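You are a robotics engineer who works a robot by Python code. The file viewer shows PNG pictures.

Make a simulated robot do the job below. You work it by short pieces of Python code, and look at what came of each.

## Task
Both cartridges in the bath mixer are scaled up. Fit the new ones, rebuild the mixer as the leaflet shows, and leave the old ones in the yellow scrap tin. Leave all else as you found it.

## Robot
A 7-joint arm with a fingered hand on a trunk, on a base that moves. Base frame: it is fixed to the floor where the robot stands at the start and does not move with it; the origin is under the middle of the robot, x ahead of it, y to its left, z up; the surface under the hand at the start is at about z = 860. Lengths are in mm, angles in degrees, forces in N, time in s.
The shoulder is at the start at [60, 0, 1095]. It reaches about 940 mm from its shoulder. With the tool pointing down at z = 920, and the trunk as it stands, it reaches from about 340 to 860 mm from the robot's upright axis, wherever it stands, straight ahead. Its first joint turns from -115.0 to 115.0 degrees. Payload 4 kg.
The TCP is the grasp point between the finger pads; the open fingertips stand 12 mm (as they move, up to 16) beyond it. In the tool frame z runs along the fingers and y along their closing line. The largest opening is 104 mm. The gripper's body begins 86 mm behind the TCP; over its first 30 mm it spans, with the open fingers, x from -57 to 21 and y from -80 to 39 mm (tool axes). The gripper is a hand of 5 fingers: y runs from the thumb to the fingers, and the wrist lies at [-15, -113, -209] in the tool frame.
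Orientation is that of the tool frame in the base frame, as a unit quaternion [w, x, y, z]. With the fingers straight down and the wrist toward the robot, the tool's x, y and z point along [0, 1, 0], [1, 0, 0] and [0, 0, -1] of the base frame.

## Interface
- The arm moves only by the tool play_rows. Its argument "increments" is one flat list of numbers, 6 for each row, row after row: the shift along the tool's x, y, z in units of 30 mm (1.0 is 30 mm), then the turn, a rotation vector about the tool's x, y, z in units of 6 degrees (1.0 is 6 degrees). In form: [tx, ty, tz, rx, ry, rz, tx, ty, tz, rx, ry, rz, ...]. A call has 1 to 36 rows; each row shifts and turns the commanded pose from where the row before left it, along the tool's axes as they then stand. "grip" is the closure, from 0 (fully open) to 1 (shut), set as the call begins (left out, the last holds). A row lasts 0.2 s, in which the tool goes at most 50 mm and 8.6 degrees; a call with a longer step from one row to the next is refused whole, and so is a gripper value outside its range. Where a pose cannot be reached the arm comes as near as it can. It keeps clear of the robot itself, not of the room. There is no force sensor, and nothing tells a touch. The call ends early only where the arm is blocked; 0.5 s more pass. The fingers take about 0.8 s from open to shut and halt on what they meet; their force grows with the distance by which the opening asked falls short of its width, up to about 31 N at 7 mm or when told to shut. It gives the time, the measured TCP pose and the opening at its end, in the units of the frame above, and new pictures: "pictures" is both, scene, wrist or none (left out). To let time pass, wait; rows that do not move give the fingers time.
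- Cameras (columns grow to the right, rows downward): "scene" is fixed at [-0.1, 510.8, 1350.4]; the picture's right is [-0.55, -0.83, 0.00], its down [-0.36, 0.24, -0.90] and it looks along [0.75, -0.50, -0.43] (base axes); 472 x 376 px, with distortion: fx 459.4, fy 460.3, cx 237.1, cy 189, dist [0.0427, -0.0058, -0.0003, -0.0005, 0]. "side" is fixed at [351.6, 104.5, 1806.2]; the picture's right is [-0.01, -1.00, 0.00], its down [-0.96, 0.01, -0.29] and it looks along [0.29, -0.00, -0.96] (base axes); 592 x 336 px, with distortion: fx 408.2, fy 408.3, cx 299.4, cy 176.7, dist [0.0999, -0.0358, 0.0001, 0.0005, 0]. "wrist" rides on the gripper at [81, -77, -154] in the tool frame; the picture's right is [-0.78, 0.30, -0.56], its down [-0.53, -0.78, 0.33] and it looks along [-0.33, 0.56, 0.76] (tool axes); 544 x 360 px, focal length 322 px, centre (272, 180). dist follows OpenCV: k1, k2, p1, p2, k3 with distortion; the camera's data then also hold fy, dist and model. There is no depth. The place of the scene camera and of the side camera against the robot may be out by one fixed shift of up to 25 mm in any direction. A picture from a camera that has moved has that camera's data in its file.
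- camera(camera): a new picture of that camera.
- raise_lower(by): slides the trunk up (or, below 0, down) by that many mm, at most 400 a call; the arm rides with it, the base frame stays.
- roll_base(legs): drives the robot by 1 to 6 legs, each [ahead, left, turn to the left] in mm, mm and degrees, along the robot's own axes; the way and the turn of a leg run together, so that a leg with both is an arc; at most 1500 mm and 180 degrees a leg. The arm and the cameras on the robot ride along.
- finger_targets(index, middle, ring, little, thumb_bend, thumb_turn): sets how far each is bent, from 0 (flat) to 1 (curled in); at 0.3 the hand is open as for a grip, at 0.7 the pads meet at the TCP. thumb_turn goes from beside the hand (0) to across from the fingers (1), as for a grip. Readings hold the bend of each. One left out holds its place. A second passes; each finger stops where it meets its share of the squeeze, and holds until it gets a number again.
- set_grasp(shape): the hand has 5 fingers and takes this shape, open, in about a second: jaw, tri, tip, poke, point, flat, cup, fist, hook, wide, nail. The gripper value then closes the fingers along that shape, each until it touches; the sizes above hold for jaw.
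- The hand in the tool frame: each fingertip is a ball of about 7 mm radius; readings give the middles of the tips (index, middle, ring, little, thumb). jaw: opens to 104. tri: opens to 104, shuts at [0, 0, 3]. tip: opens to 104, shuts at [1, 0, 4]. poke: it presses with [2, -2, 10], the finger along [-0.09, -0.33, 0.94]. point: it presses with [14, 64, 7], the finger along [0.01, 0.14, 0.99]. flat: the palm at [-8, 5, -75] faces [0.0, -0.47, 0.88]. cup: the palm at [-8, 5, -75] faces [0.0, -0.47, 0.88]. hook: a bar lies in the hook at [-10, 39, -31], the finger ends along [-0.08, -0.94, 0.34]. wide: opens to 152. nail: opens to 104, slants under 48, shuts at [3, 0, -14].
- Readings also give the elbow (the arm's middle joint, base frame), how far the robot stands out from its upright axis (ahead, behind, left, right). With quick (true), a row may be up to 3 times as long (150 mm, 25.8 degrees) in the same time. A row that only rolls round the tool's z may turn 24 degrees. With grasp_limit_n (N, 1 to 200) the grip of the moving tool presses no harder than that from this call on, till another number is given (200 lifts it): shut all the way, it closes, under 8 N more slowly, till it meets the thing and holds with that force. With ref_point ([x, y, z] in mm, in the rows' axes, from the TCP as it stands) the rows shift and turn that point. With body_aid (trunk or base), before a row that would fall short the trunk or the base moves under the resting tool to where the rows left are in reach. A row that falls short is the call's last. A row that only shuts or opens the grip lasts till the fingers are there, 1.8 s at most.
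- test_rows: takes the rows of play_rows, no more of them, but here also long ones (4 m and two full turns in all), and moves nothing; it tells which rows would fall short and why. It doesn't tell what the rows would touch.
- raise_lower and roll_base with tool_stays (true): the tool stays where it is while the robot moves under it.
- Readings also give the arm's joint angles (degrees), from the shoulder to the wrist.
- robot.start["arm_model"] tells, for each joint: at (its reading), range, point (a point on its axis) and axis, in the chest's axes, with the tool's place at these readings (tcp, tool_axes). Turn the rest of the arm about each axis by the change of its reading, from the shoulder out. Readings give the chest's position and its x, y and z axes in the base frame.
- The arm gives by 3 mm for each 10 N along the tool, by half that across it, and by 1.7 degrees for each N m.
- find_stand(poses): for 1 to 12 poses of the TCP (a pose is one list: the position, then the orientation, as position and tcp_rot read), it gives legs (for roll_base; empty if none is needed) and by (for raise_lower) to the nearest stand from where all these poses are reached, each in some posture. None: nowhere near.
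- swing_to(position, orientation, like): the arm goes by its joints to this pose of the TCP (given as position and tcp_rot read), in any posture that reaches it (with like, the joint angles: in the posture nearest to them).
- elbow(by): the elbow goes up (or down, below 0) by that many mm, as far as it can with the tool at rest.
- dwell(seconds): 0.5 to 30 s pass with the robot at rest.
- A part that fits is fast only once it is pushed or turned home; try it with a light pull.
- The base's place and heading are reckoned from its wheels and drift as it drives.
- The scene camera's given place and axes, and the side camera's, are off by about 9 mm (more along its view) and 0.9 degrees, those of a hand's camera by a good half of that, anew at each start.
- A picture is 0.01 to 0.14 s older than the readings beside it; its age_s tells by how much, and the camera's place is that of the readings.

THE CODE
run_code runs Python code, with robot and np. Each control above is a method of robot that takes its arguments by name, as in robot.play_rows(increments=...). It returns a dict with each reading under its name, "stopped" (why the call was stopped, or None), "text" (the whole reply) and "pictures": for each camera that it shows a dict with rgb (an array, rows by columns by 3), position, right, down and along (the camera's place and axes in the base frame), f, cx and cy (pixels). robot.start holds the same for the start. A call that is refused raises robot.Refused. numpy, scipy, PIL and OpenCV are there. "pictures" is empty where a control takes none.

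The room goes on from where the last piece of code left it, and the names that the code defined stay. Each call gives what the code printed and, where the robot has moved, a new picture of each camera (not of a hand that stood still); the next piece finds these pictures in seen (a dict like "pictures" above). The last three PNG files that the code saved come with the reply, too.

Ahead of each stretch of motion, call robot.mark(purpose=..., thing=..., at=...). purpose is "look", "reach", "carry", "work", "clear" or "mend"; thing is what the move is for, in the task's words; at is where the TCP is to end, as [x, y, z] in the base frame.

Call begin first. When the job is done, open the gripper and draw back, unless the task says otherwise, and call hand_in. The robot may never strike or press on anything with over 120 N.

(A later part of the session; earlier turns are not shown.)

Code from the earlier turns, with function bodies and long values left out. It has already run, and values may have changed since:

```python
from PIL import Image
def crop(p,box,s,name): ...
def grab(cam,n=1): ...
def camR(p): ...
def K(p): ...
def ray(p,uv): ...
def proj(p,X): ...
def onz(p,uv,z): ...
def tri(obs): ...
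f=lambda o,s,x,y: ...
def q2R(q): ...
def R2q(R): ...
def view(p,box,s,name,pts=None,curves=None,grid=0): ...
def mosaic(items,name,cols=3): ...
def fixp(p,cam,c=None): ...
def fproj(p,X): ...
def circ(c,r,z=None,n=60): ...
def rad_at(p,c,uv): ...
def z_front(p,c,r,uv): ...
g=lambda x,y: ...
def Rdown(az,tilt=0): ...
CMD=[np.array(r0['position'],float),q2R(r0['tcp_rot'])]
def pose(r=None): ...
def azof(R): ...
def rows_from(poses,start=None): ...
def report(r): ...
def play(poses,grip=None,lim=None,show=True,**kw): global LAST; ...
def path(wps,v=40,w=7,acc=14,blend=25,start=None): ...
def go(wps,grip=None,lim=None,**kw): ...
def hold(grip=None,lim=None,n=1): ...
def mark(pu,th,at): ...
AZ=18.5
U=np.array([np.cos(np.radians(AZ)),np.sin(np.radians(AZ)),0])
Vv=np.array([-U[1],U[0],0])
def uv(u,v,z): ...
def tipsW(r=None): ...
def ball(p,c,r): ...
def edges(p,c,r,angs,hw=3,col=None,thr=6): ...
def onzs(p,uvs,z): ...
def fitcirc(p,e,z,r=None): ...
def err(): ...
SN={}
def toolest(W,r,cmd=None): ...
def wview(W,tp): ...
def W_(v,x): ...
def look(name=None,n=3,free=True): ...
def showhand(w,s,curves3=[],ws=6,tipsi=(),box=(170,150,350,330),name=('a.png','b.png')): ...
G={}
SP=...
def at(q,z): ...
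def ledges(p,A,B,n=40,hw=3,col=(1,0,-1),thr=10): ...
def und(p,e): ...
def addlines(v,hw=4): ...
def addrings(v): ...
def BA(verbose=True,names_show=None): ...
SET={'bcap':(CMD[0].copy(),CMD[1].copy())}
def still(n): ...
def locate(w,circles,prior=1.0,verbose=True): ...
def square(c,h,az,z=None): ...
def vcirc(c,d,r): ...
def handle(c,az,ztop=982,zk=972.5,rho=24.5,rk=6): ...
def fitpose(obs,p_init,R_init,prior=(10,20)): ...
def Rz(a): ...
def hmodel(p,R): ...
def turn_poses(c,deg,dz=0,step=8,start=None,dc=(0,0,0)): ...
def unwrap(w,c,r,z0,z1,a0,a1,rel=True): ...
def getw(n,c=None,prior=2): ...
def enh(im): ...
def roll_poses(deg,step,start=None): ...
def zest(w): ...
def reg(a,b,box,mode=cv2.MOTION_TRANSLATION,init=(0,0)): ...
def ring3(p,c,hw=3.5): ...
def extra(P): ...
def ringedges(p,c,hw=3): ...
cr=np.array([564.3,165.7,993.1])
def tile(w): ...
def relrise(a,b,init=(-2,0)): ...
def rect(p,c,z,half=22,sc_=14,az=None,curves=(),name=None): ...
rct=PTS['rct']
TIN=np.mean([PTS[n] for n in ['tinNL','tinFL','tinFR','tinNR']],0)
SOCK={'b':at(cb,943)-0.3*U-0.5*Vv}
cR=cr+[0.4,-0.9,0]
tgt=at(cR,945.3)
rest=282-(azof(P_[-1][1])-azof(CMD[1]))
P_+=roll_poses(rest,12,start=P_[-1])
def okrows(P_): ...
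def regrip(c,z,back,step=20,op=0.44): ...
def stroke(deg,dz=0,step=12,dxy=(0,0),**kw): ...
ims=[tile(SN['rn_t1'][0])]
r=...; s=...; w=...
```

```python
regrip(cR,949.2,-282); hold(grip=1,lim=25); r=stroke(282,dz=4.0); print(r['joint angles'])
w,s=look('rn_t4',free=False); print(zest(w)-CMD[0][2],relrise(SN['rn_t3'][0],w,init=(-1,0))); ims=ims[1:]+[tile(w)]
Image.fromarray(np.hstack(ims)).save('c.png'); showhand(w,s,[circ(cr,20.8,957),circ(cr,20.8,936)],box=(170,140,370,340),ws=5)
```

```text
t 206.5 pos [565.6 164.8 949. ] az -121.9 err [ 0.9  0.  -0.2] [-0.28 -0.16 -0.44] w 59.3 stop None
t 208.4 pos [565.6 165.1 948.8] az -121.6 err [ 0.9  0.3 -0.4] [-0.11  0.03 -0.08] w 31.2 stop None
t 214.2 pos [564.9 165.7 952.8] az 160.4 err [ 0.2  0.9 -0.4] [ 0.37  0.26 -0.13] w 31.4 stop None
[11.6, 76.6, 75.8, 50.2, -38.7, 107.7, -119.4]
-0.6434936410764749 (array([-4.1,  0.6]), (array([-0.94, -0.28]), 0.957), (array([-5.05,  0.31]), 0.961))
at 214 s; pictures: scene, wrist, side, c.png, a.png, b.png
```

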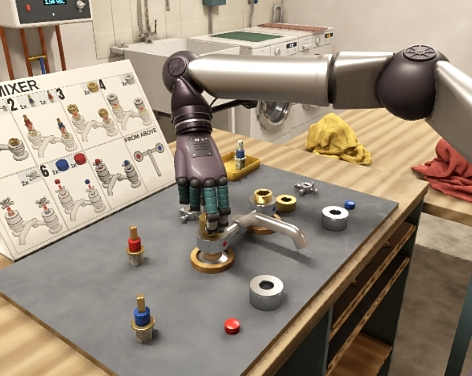

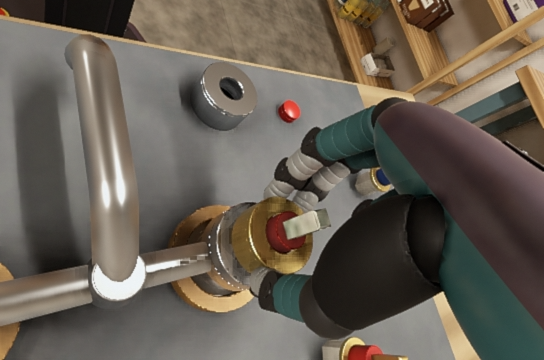

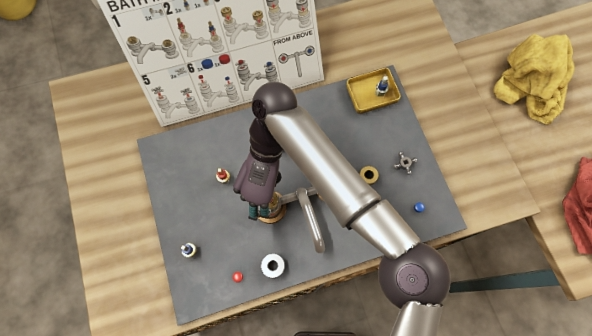

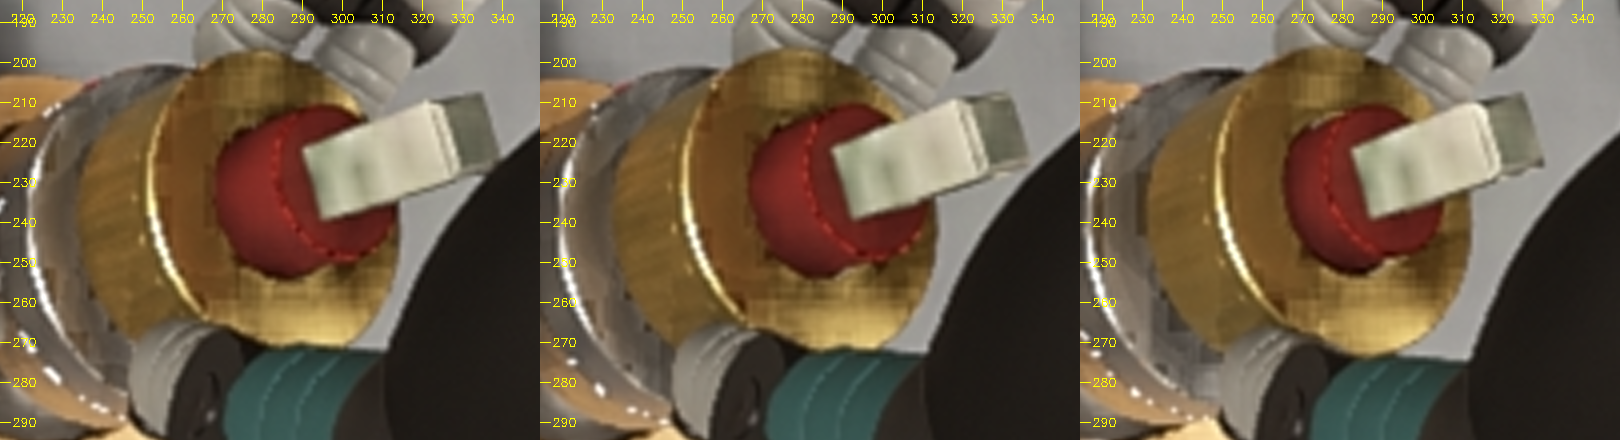

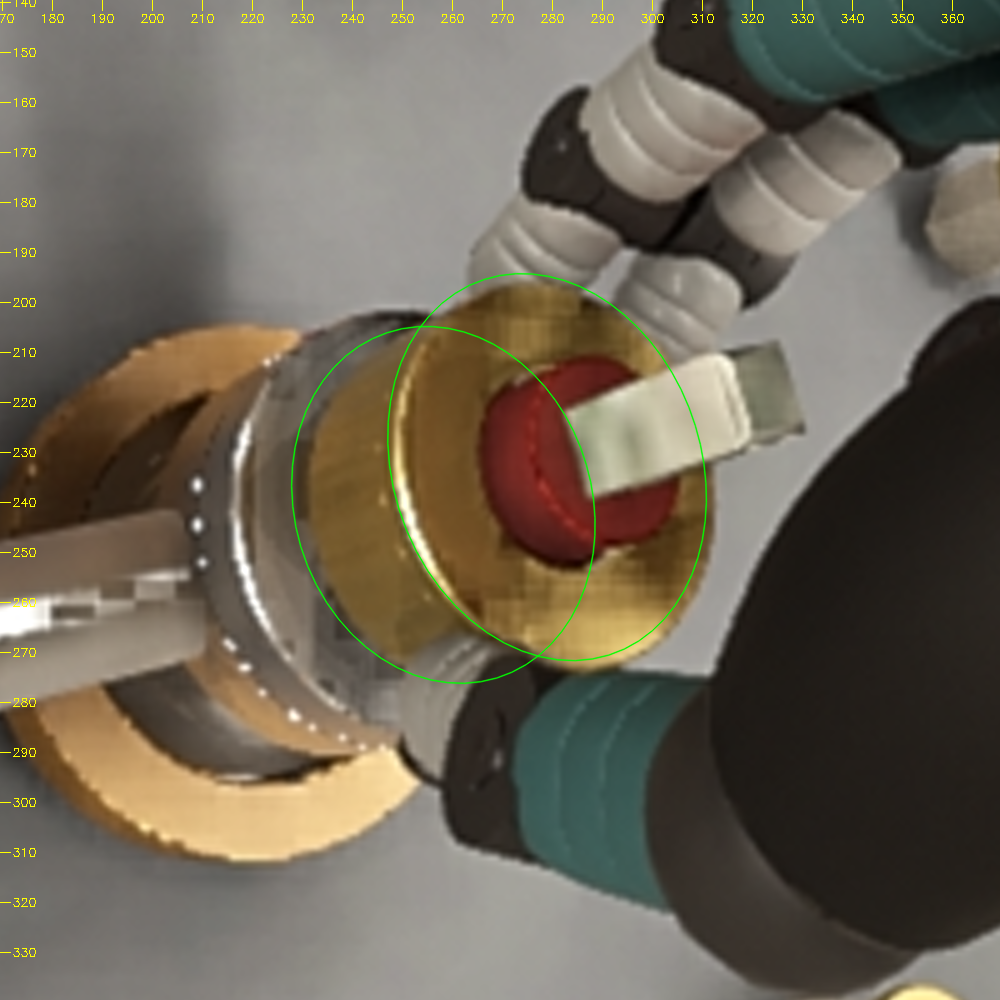

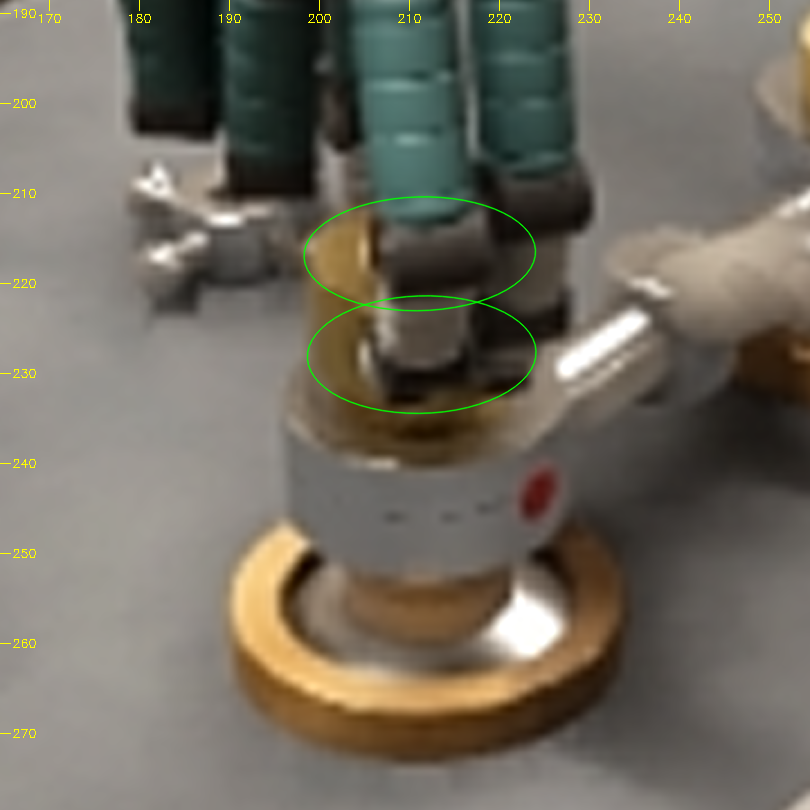

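```python
tgt=at(SP['rnut'],888.6)
P_=path([(at(CMD[0],966),None,5),(at(CMD[0],1000),Rdown(150),14),(at(CMD[0],1024),Rdown(135),25),(at(CMD[0]+(tgt-CMD[0])*0.8,1020),Rdown(70)),(at(tgt,935),Rdown(AZ)),(at(tgt,901),None,22),(tgt,None,7)],blend=15,w=8)
print(len(P_)); okrows(P_)
mark('carry','red brass nut',tgt)
r=play(P_); print(r['fingertips'],r['joint angles'])
w,s=look('rn_down'); print(w['tool'][0]); showhand(w,s,box=(170,140,370,340),ws=5)
```

```text
26
t 219.9 pos [683.1 204.7 888.5] az 18.4 err [ 0.5  -0.36 -0.1 ] [-0.09  0.07 -0.11] w 30.3 stop None
[[8.4, 22.6, 3.9], [-9.0, 21.7, 3.8], [-25.0, -3.8, -65.6], [-37.2, -6.5, -69.5], [-1.1, -26.6, 2.5]] [-3.7, 51.7, 20.6, 79.2, -43.2, 17.4, 30.8]
[682.77 204.6  888.56]
at 220 s; pictures: scene, wrist, side, a.png, b.png
```

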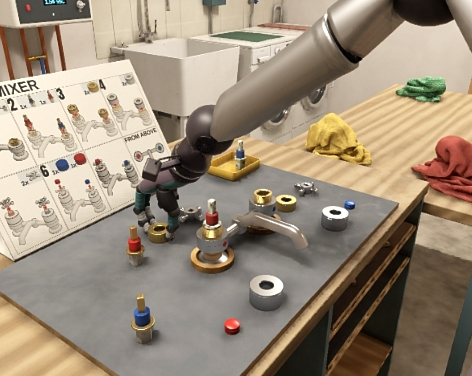

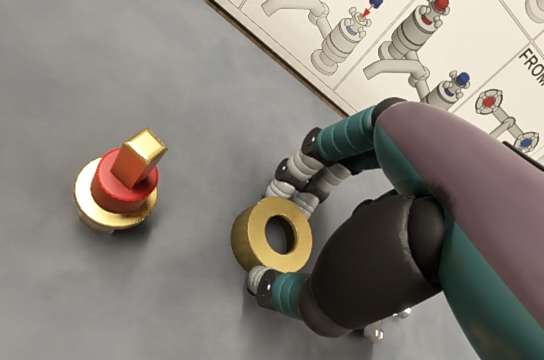

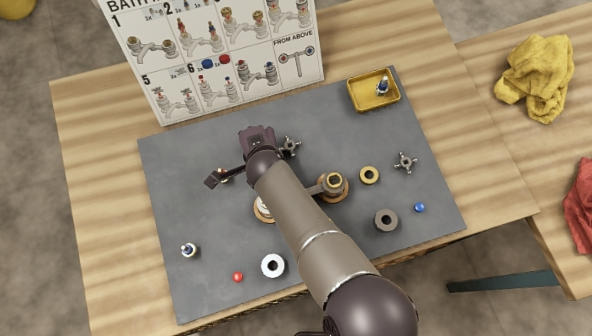

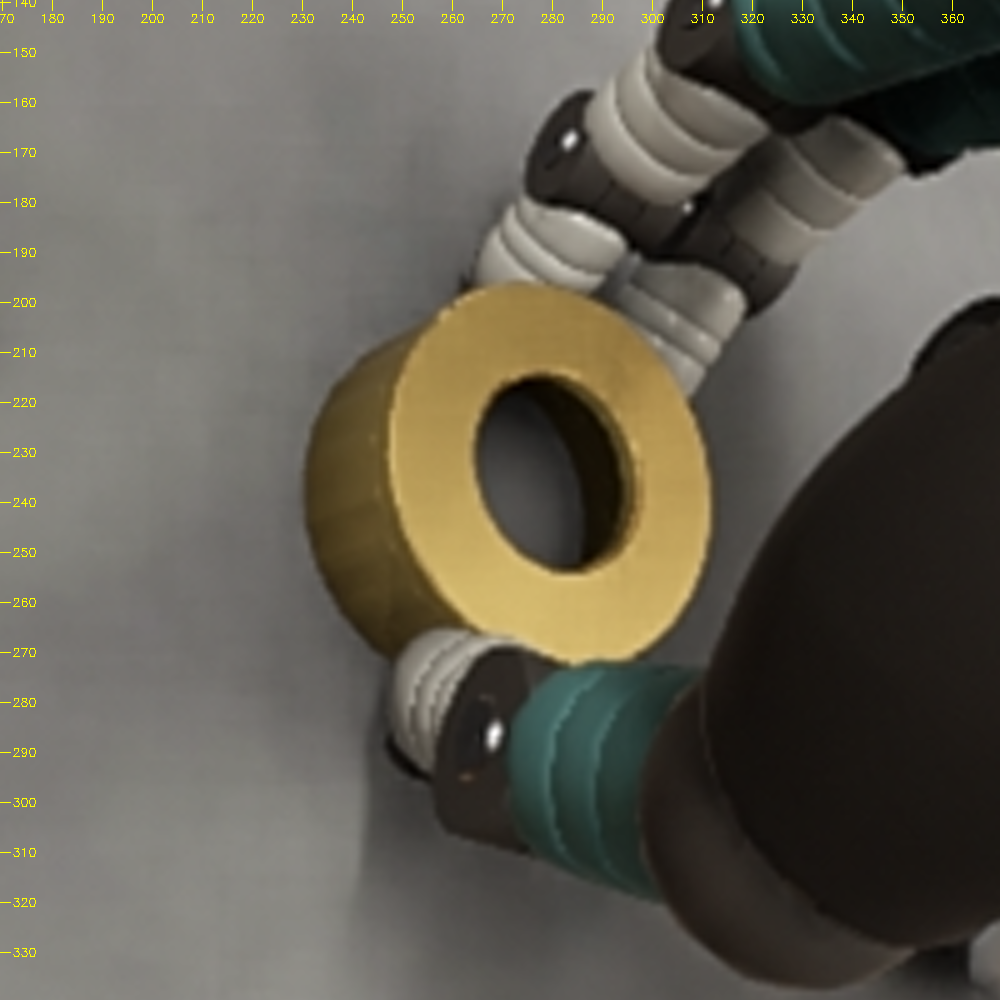

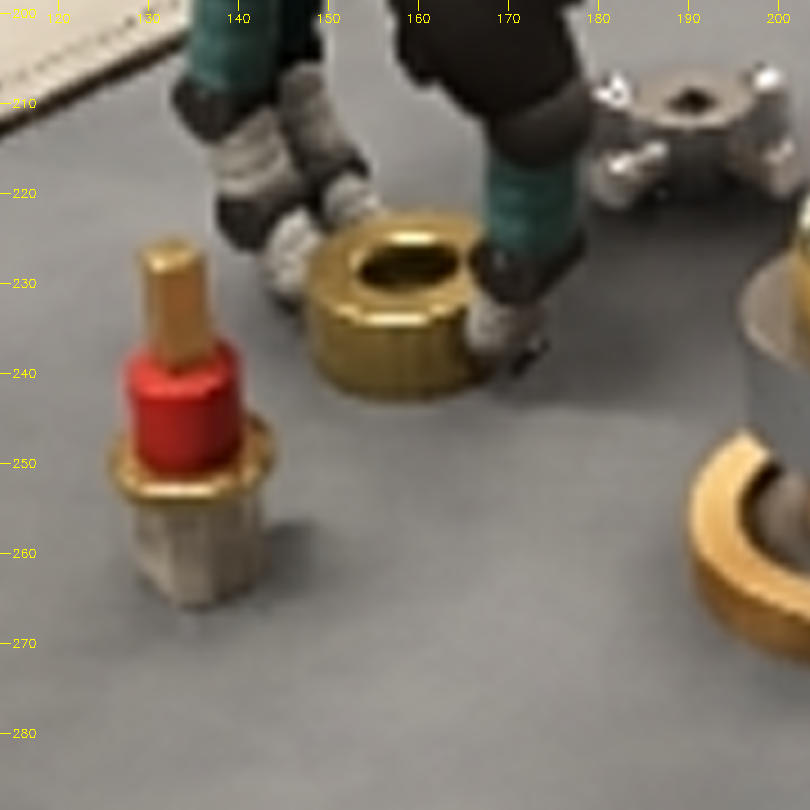

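```python
mark('clear','red brass nut',at(CMD[0],950))
hold(grip=0.45); SET['rnut']=(CMD[0].copy(),CMD[1].copy()); look('rn_rel',n=5)
tgt=at(cr+[0.2,-1.4,0],960)+0.8*U
mark('reach','old red cartridge',tgt)
P_=path([(at(CMD[0],965),None,25),(at(CMD[0]+(tgt-CMD[0])*0.15,1020),None),(at(tgt,1020),Rdown(AZ)),(at(tgt,978),None,20),(tgt,None,9)])
play(P_[:3],show=False); r=play(P_[3:],grip=0.58)
w,s=look('ro_pre'); print(w['tool'][0])
def pillar(c): return [circ(c,r_,z) for r_,z in ((14.8,946),(9.8,963.5),(16.5,928.5),(25.5,928.5))]
showhand(w,s,pillar(cr))
```

```text
t 221.4 pos [682.9 204.8 888.7] az 18.4 err [ 0.3  -0.26  0.1 ] [-0.09  0.07 -0.11] w 57.5 stop None
t 225.2 pos [565.5 165.3 957.8] az 18.4 err [ 0.24  0.75 -2.2 ] [-0.09  0.07 -0.11] w 43.9 stop None
[565.02 164.98 958.5 ]
at 225 s; pictures: scene, wrist, side, a.png, b.png
```

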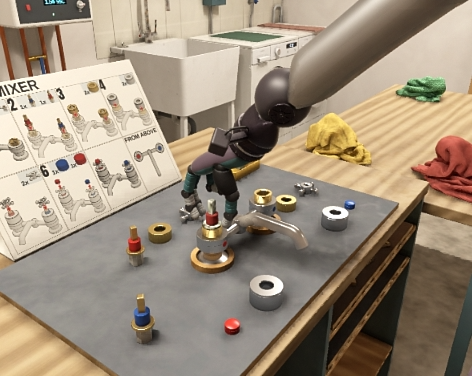

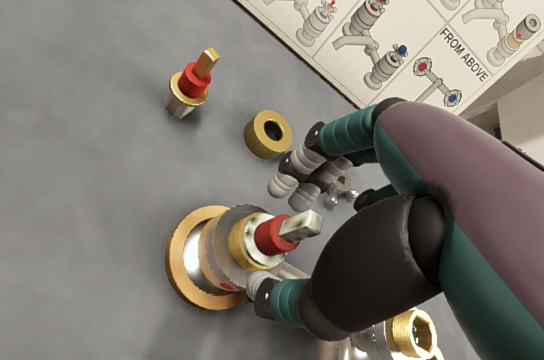

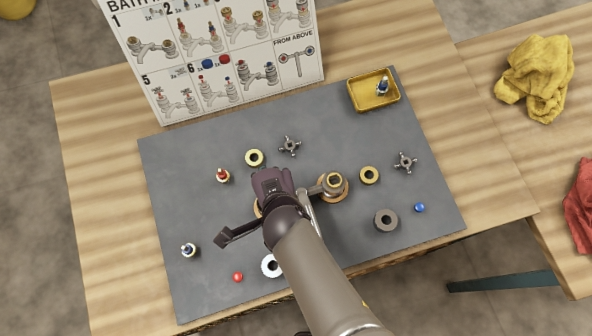

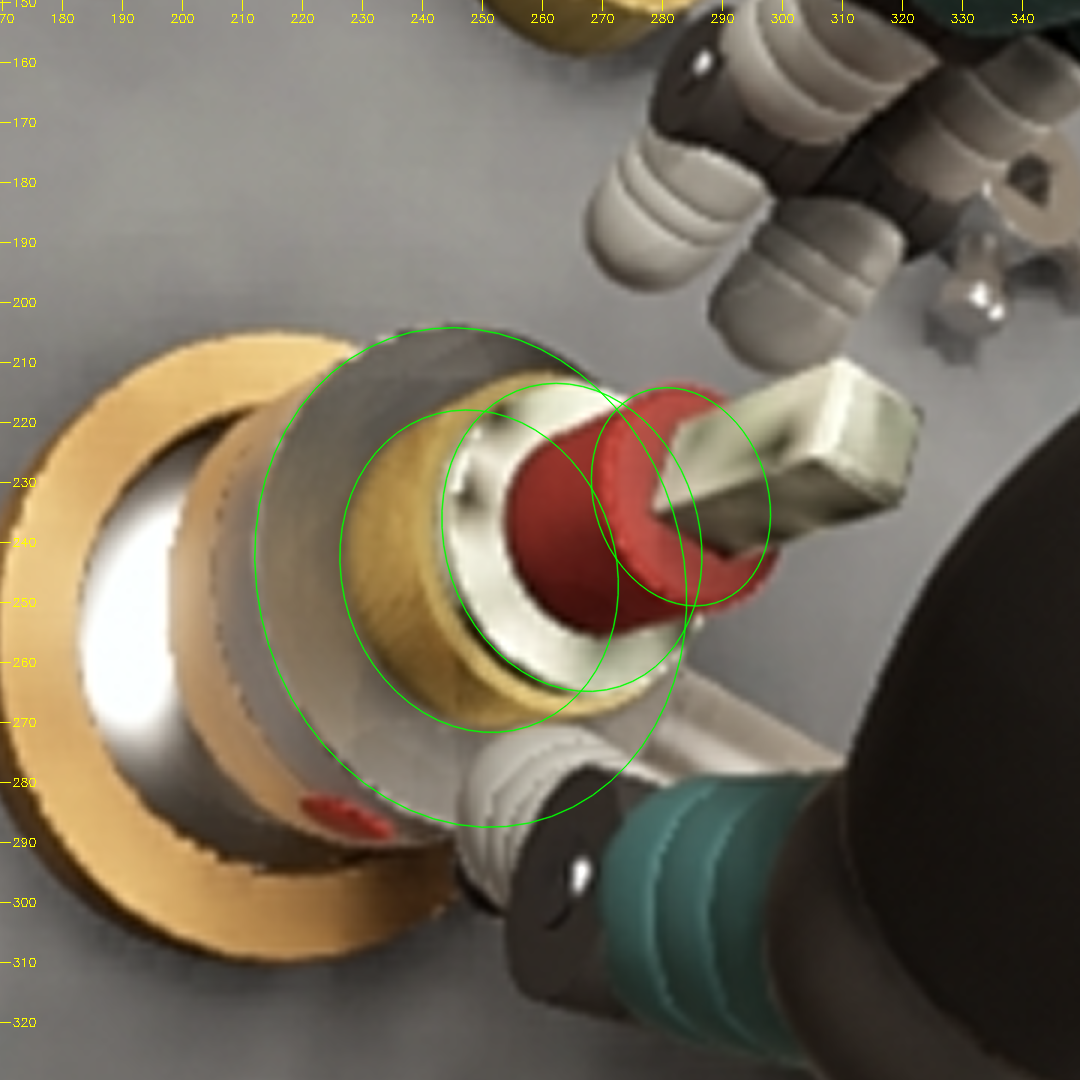

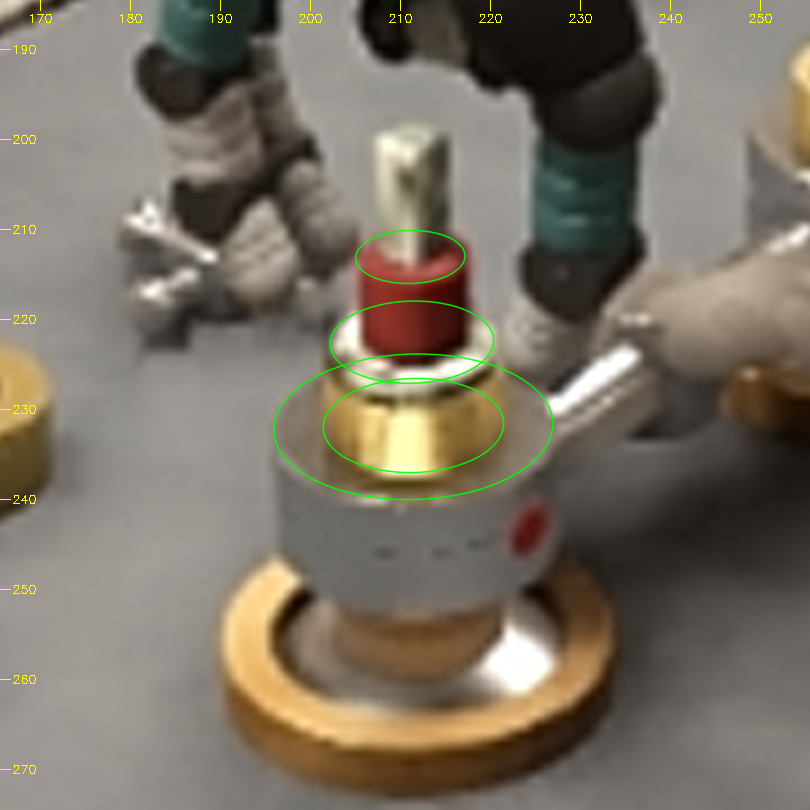

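```python
r=hold(grip=1,lim=14); G['rcart']=(CMD[0].copy(),CMD[1].copy()); look('ro_grip',free=False)
mark('work','old red cartridge',CMD[0]+[0,0,54])
r=go([(CMD[0]+[0,0,10],None,3),(CMD[0]+[0,0,54],None,8)]); print(r['fingertips'])
w,s=look('ro_up',n=6); showhand(w,s); rect(w,cr,943,name='c.png');
```

```text
t 227.3 pos [565.7 165.4 957.7] az 18.4 err [ 0.44  0.85 -2.3 ] [-0.03  0.16 -0.11] w 16.4 stop None
t 229.6 pos [ 564.9  165.5 1012.9] az 18.4 err [-0.36  0.95 -1.1 ] [-0.09  0.07 -0.11] w 13.0 stop None
[[9.1, 11.4, 3.7], [-10.1, 12.1, 3.8], [-25.0, -4.1, -65.0], [-36.9, -6.3, -71.5], [-0.2, -15.5, 3.3]]
at 230 s; pictures: scene, wrist, side, a.png, b.png, c.png
```

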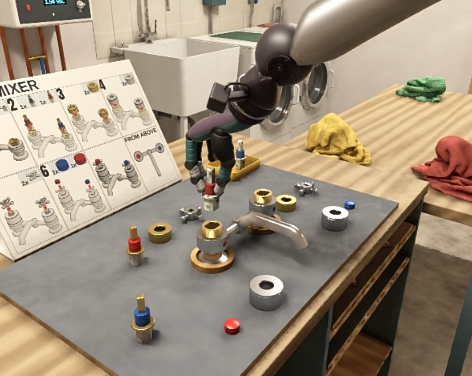

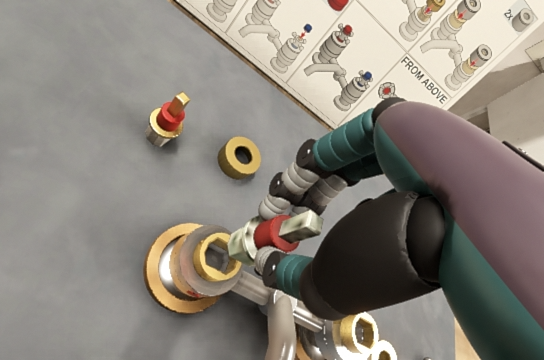

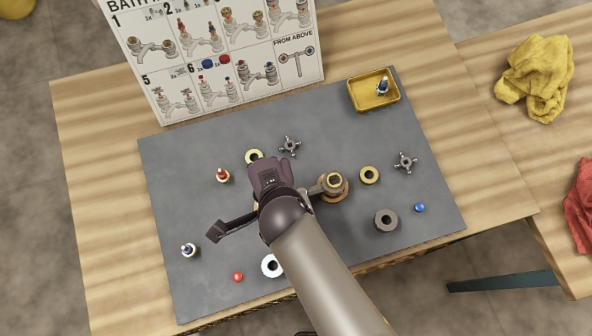

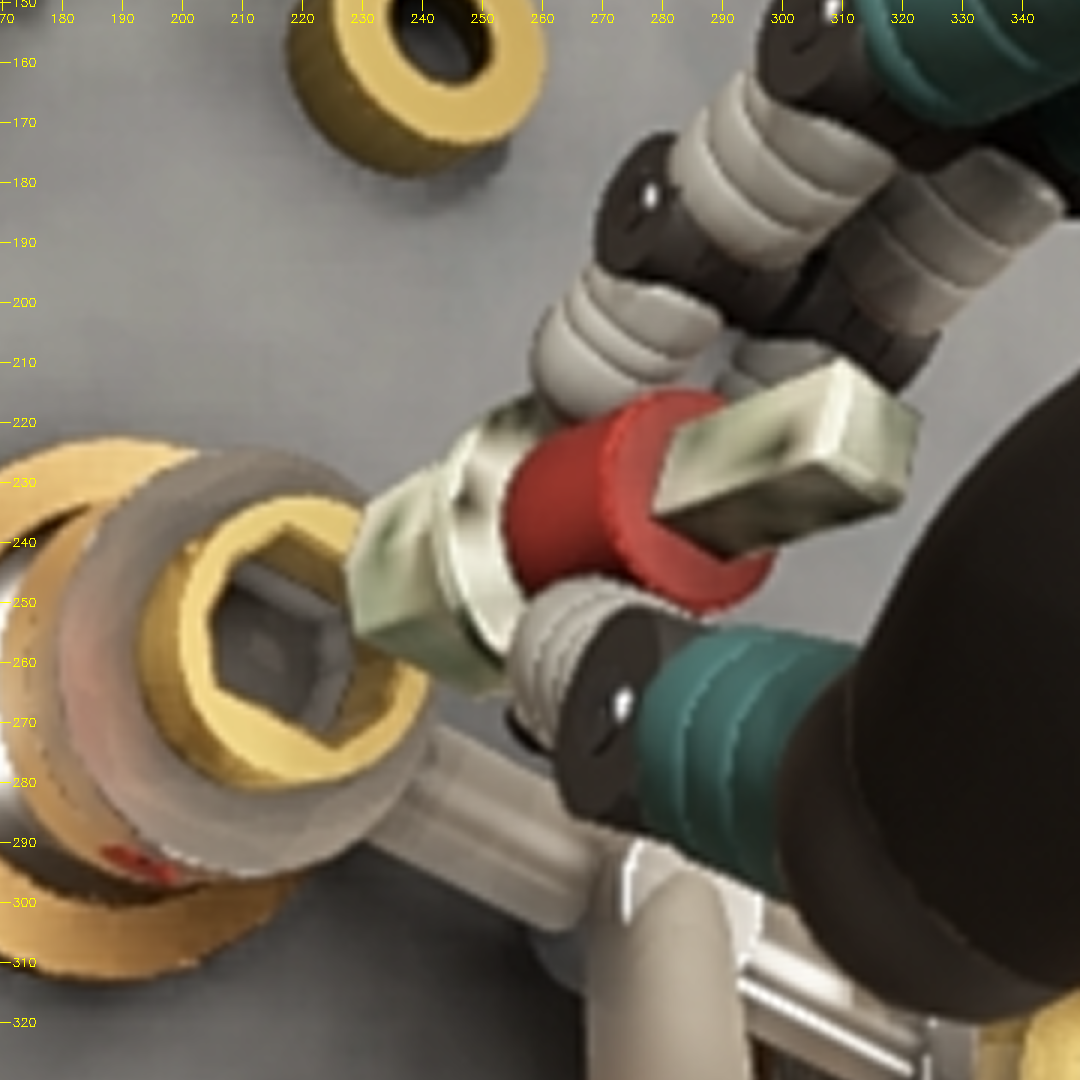

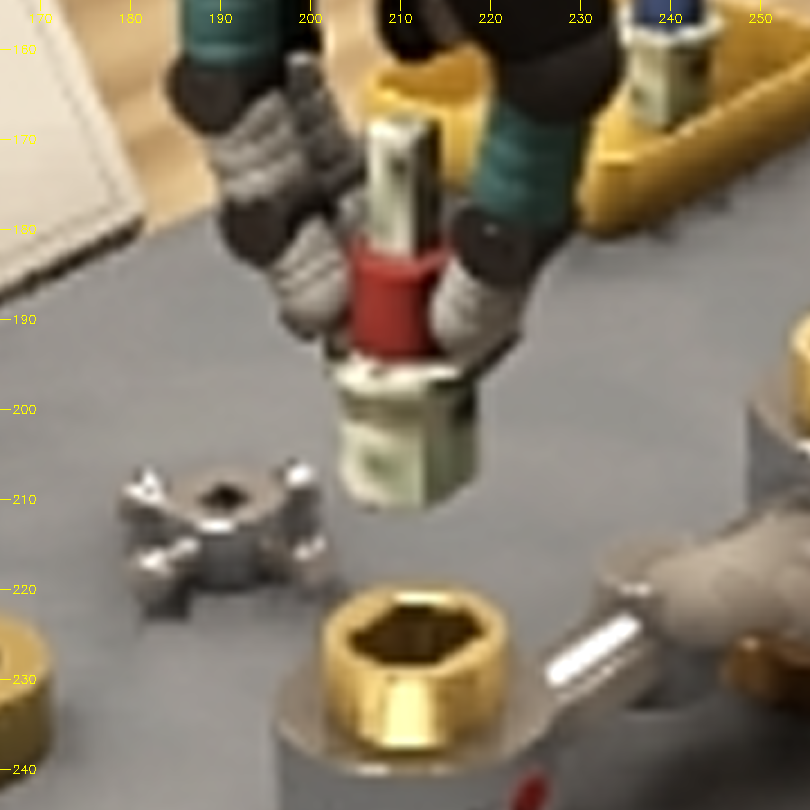

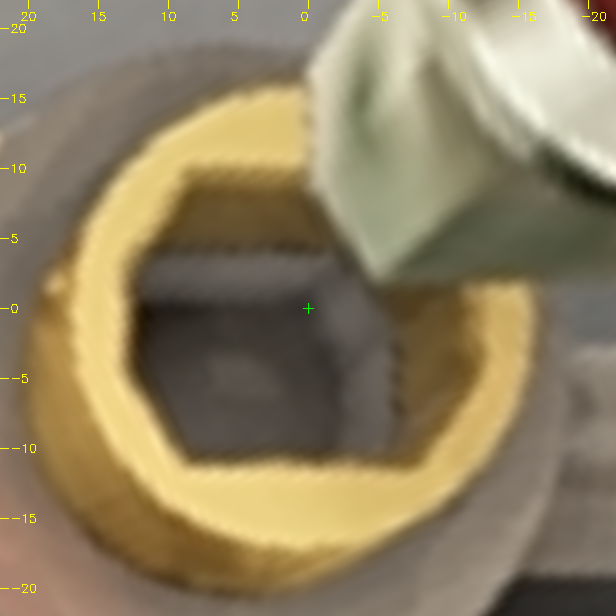

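```python
SOCK['r']=at(cr,943)-0.5*U+0.2*Vv
tgt=at(TIN+22*Vv-5*U,915.3)
P_=path([(at(CMD[0]+(tgt-CMD[0])*0.75,1010),Rdown(5)),(at(tgt,965),Rdown(0)),(at(tgt,930),None,20),(tgt,None,6)]); okrows(P_)
mark('carry','old red cartridge',tgt)
r=play(P_); print(r['fingertips'],r['joint angles'])
w,s=look('ro_down'); print(w['tool'][0]); showhand(w,s,box=(140,120,380,360),ws=4)
# the new red cartridge, from the close view taken while setting the nut down
p=getw('rn_rel'); Image.fromarray(np.hstack([rect(p,rct,941.5,half=15,sc_=14),rect(p,rct,917.8,half=15,sc_=14),rect(p,rct,900.5,half=21,sc_=10)])).save('c.png')
```

```text
t 233.5 pos [844.4 -60.  916.7] az 0.0 err [0.33 0.08 1.4 ] [-0.16 -0.16  0.  ] w 13.0 stop None
[[9.1, 11.6, 2.9], [-8.7, 11.3, 2.9], [-25.0, -4.1, -65.0], [-36.9, -6.3, -71.5], [-0.2, -15.5, 3.3]] [14.9, 73.4, 31.8, 32.5, -32.9, 41.4, 2.8]
[843.74 -59.9  915.46]
at 233 s; pictures: scene, wrist, side, a.png, b.png, c.png
```

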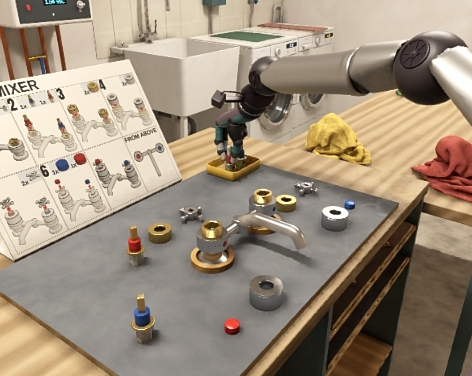

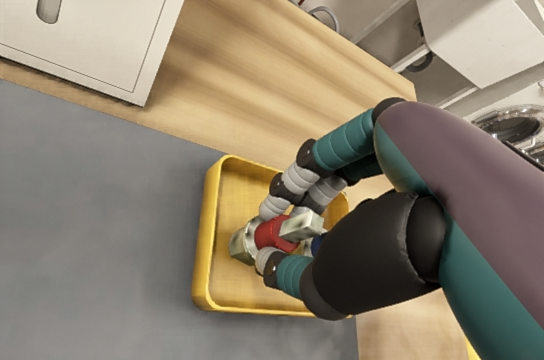

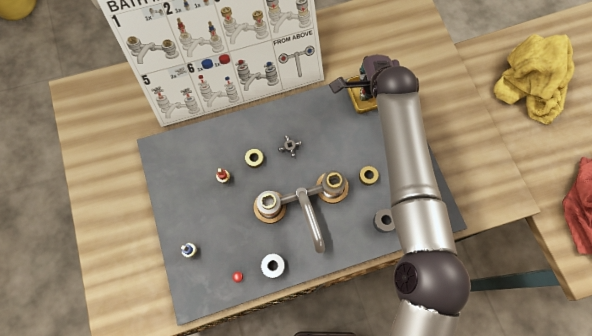

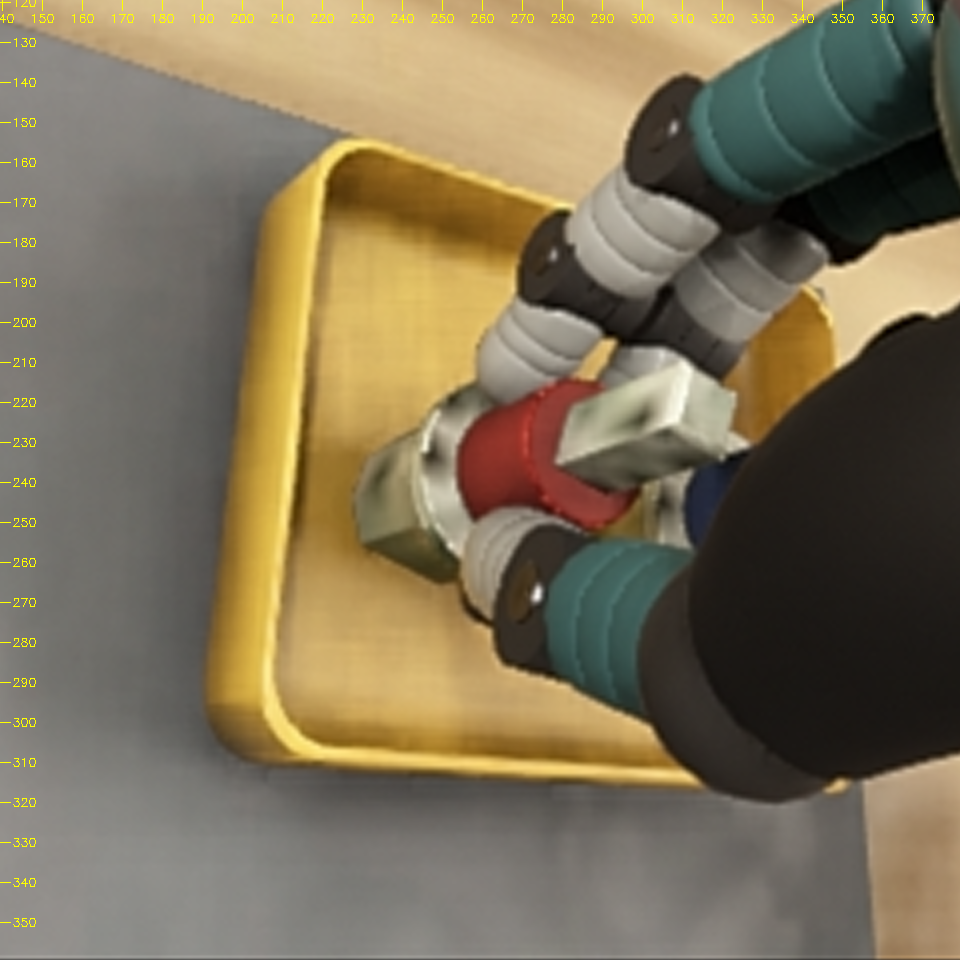

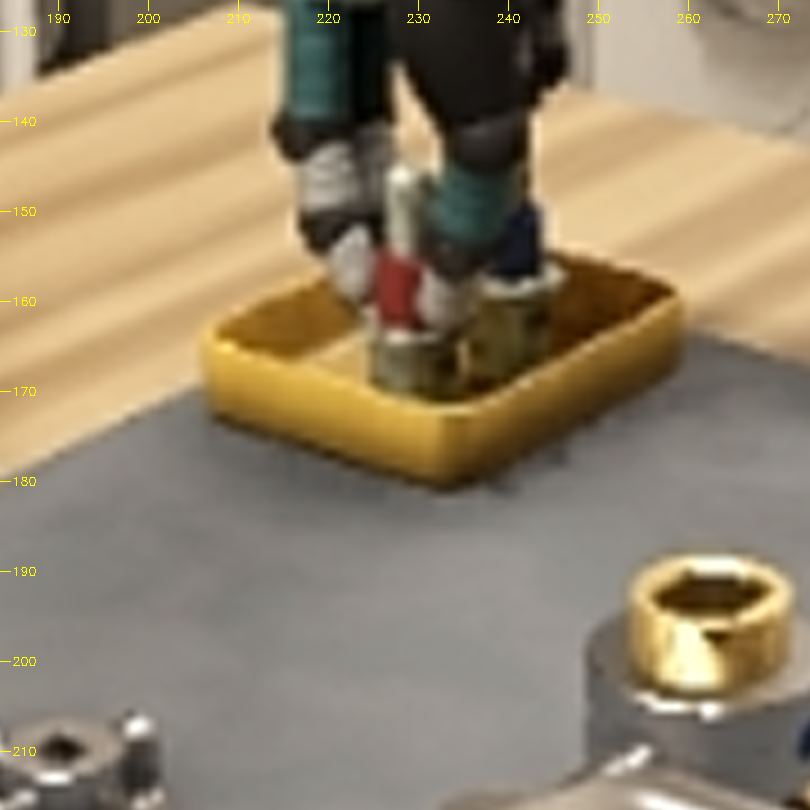

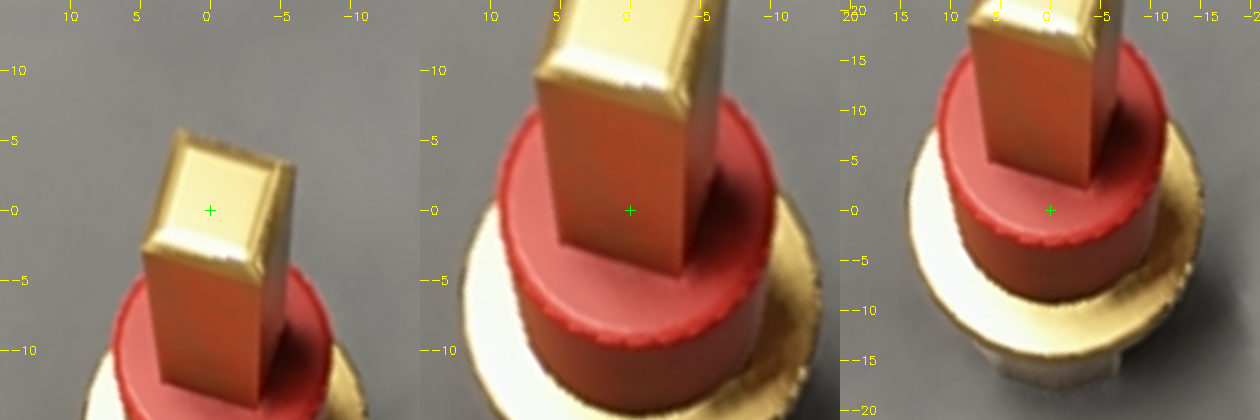

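```python
mark('clear','old red cartridge',at(CMD[0],975))
play([(CMD[0]-[0,0,0.5],CMD[1])]*5,grip=0.64)
NR=rct+0.3*U-0.5*Vv
RG=Rdown(93)
tgt=at(NR,913.6)+0.8*RG[:,1]+[0.3,-0.5,0]
mark('reach','new red cartridge',tgt)
P_=path([(at(CMD[0],968),None,20),(at(CMD[0]+(tgt-CMD[0])*0.2,1000),Rdown(12)),(at(tgt,990),RG),(at(tgt,935),None,20),(tgt,None,9)],w=8); okrows(P_)
r=play(P_); print(r['joint angles'])
w,s=look('nr_pre'); print(w['tool'][0])
def foot(c,az,z,h=9.2,e=11.5):
    P2=np.array([(h,7.3),(3.5,e),(-3.5,e),(-h,7.3),(-h,-7.3),(-3.5,-e),(3.5,-e),(h,-7.3),(h,7.3)])
    a=np.radians(az);u_=np.array([np.cos(a),np.sin(a),0]);v_=np.array([-u_[1],u_[0],0]); return at(c,z)+P2[:,:1]*u_+P2[:,1:]*v_
def cart(c,az,ztop): return [square(c,4.5,az,ztop-0.7),circ(c,9.8,ztop-23.7),circ(c,14.8,ztop-41),foot(c,az,ztop-70)]
showhand(w,s,cart(NR,93,941.5))
view(SN['ro_pre'][0],(170,150,350,330),6,'c.png',grid=10);
```

```text
t 236.1 pos [842.4 -60.  914.2] az 0.1 err [-1.67  0.08 -0.6 ] [-0.24 -0.08  0.08] w 38.8 stop None
t 241.1 pos [632.  275.  913.1] az 93.2 err [-0.94  1.66 -0.5 ] [ 0.23 -0.11  0.21] w 38.8 stop None
[11.1, 74.4, 65.9, 58.0, -29.8, 58.8, -64.9]
[632.79 275.16 913.08]
at 241 s; pictures: scene, wrist, side, a.png, b.png, c.png
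```

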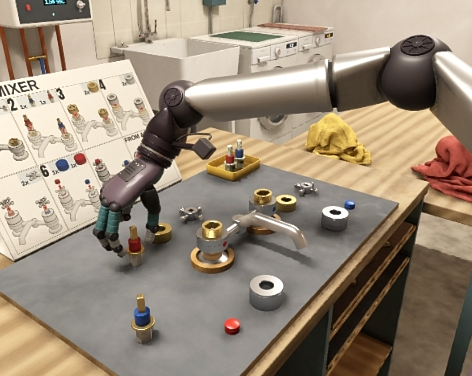

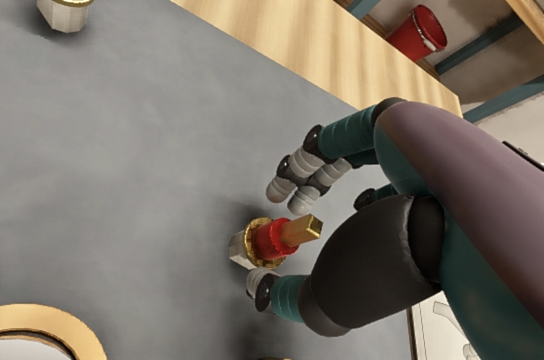

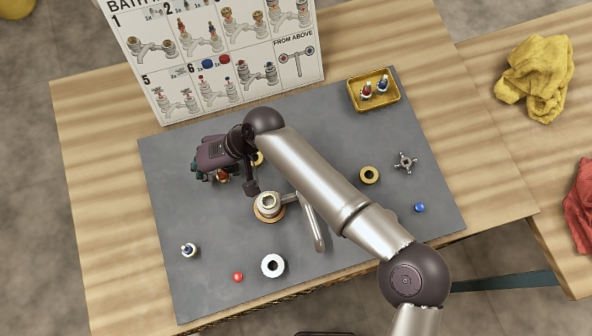

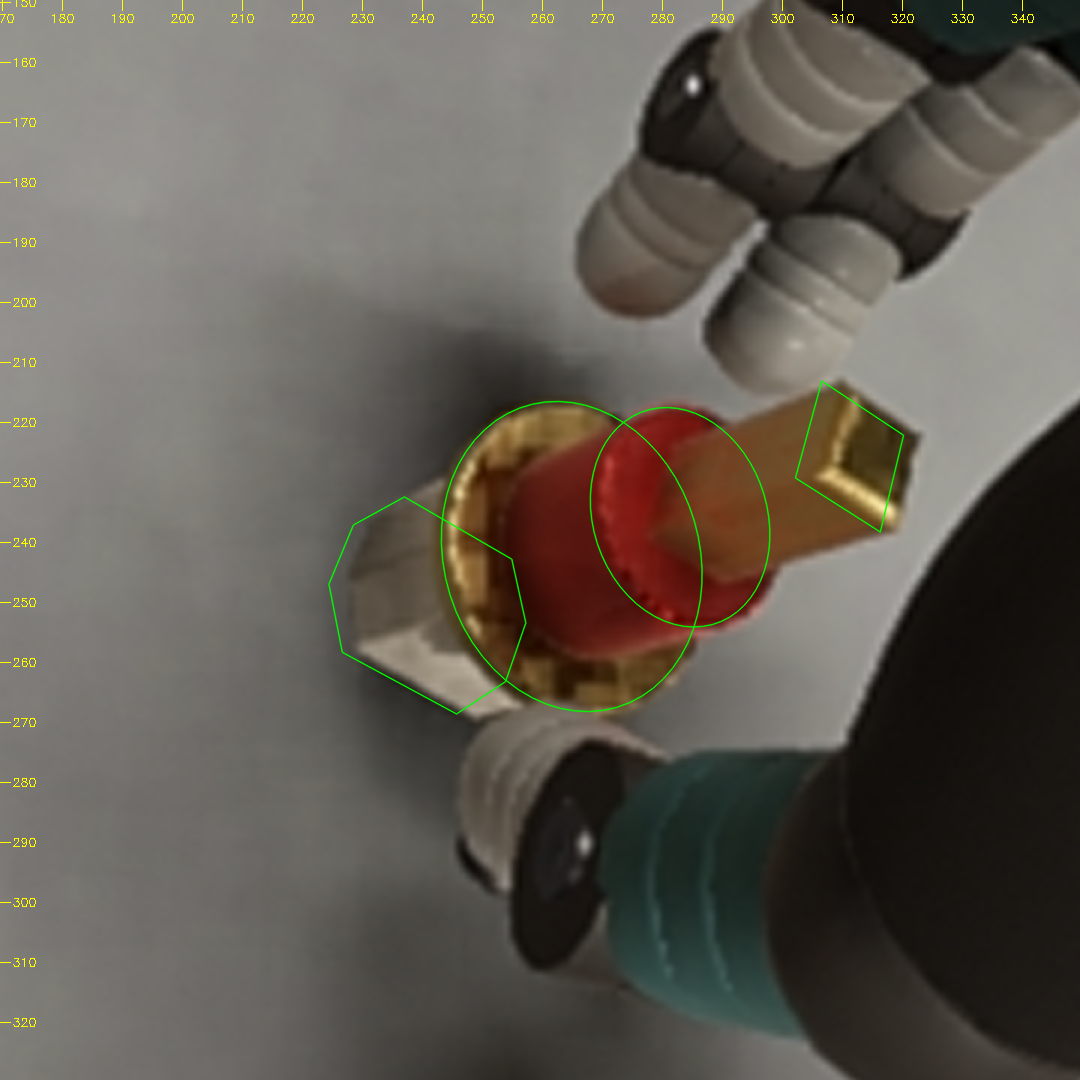

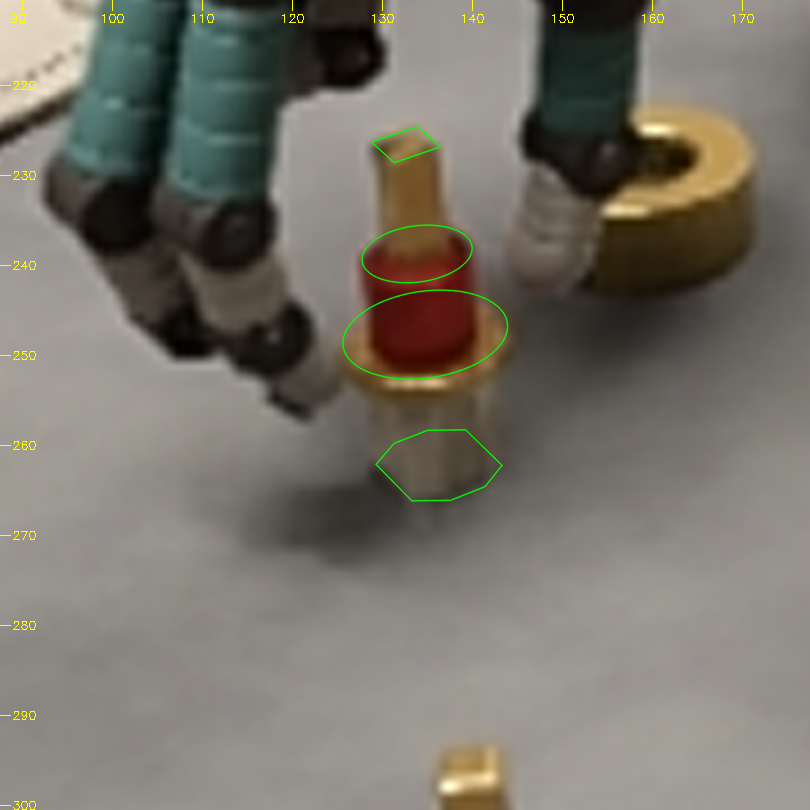

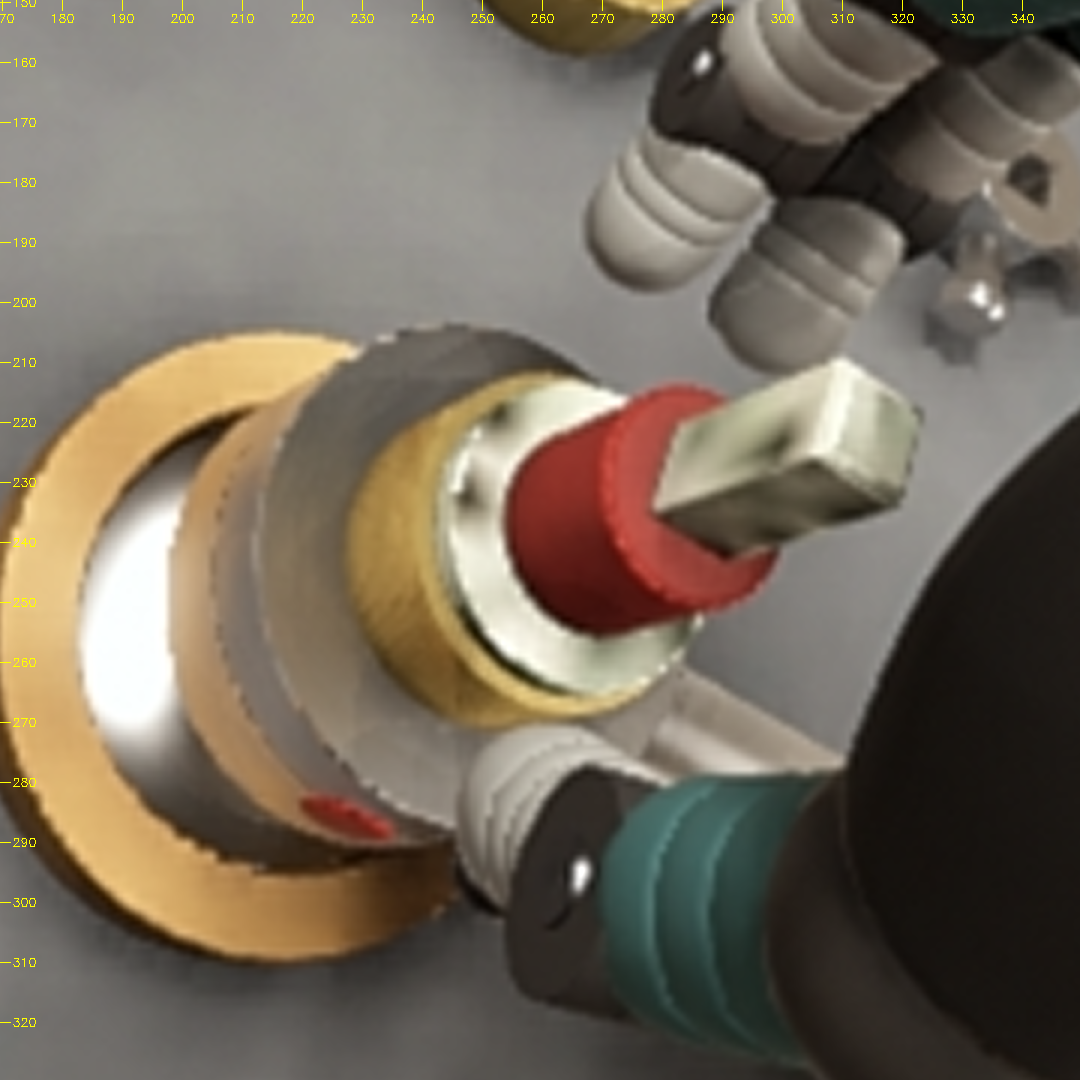

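```python
p1=CMD[0]-0.6*RG[:,0]-1.6*RG[:,1]
play([(p1,CMD[1])]*2,show=False)
r=hold(grip=1,lim=7); print(r['fingertips'])
w0_,s=look('nr_grip',free=False)
tgt=at(G['rcart'][0],996)
mark('carry','new red cartridge',tgt)
P_=path([(at(CMD[0],935),None,12),(at(CMD[0]+(tgt-CMD[0])*0.15,1005),Rdown(75)),(at(tgt,1012),Rdown(AZ)),(tgt,None,10)],w=8); okrows(P_)
r=play(P_,grip=1,lim=14); print(r['fingertips'])
w,s=look('nr_hover',n=6); print(w['tool'][0])
Image.fromarray(np.hstack([view(x,(215,195,335,285),5,None,grid=10) for x in (SN['ro_up'][0],w0_,w)])).save('c.png')
showhand(w,s,[circ(SOCK['r'],16.5)])
```

```text
t 243.7 pos [633.3 272.9 911.9] az 93.2 err [-0.32  1.12 -1.7 ] [ 0.23 -0.11  0.21] w 14.6 stop None
[[9.3, 13.0, 3.7], [-8.5, 13.8, 4.6], [-25.5, -6.3, -57.3], [-35.8, -7.8, -63.0], [-0.6, -15.1, 2.6]]
t 247.2 pos [563.9 165.2 996.2] az 18.6 err [-1.36  0.65  0.2 ] [0.07 0.09 0.14] w 10.7 stop None
[[9.3, 13.0, 3.7], [-8.4, 12.6, 3.8], [-25.2, -4.4, -64.9], [-37.3, -5.8, -70.6], [0.2, -14.3, 3.5]]
[564.38 164.62 996.26]
at 247 s; pictures: scene, wrist, side, c.png, a.png, b.png
```

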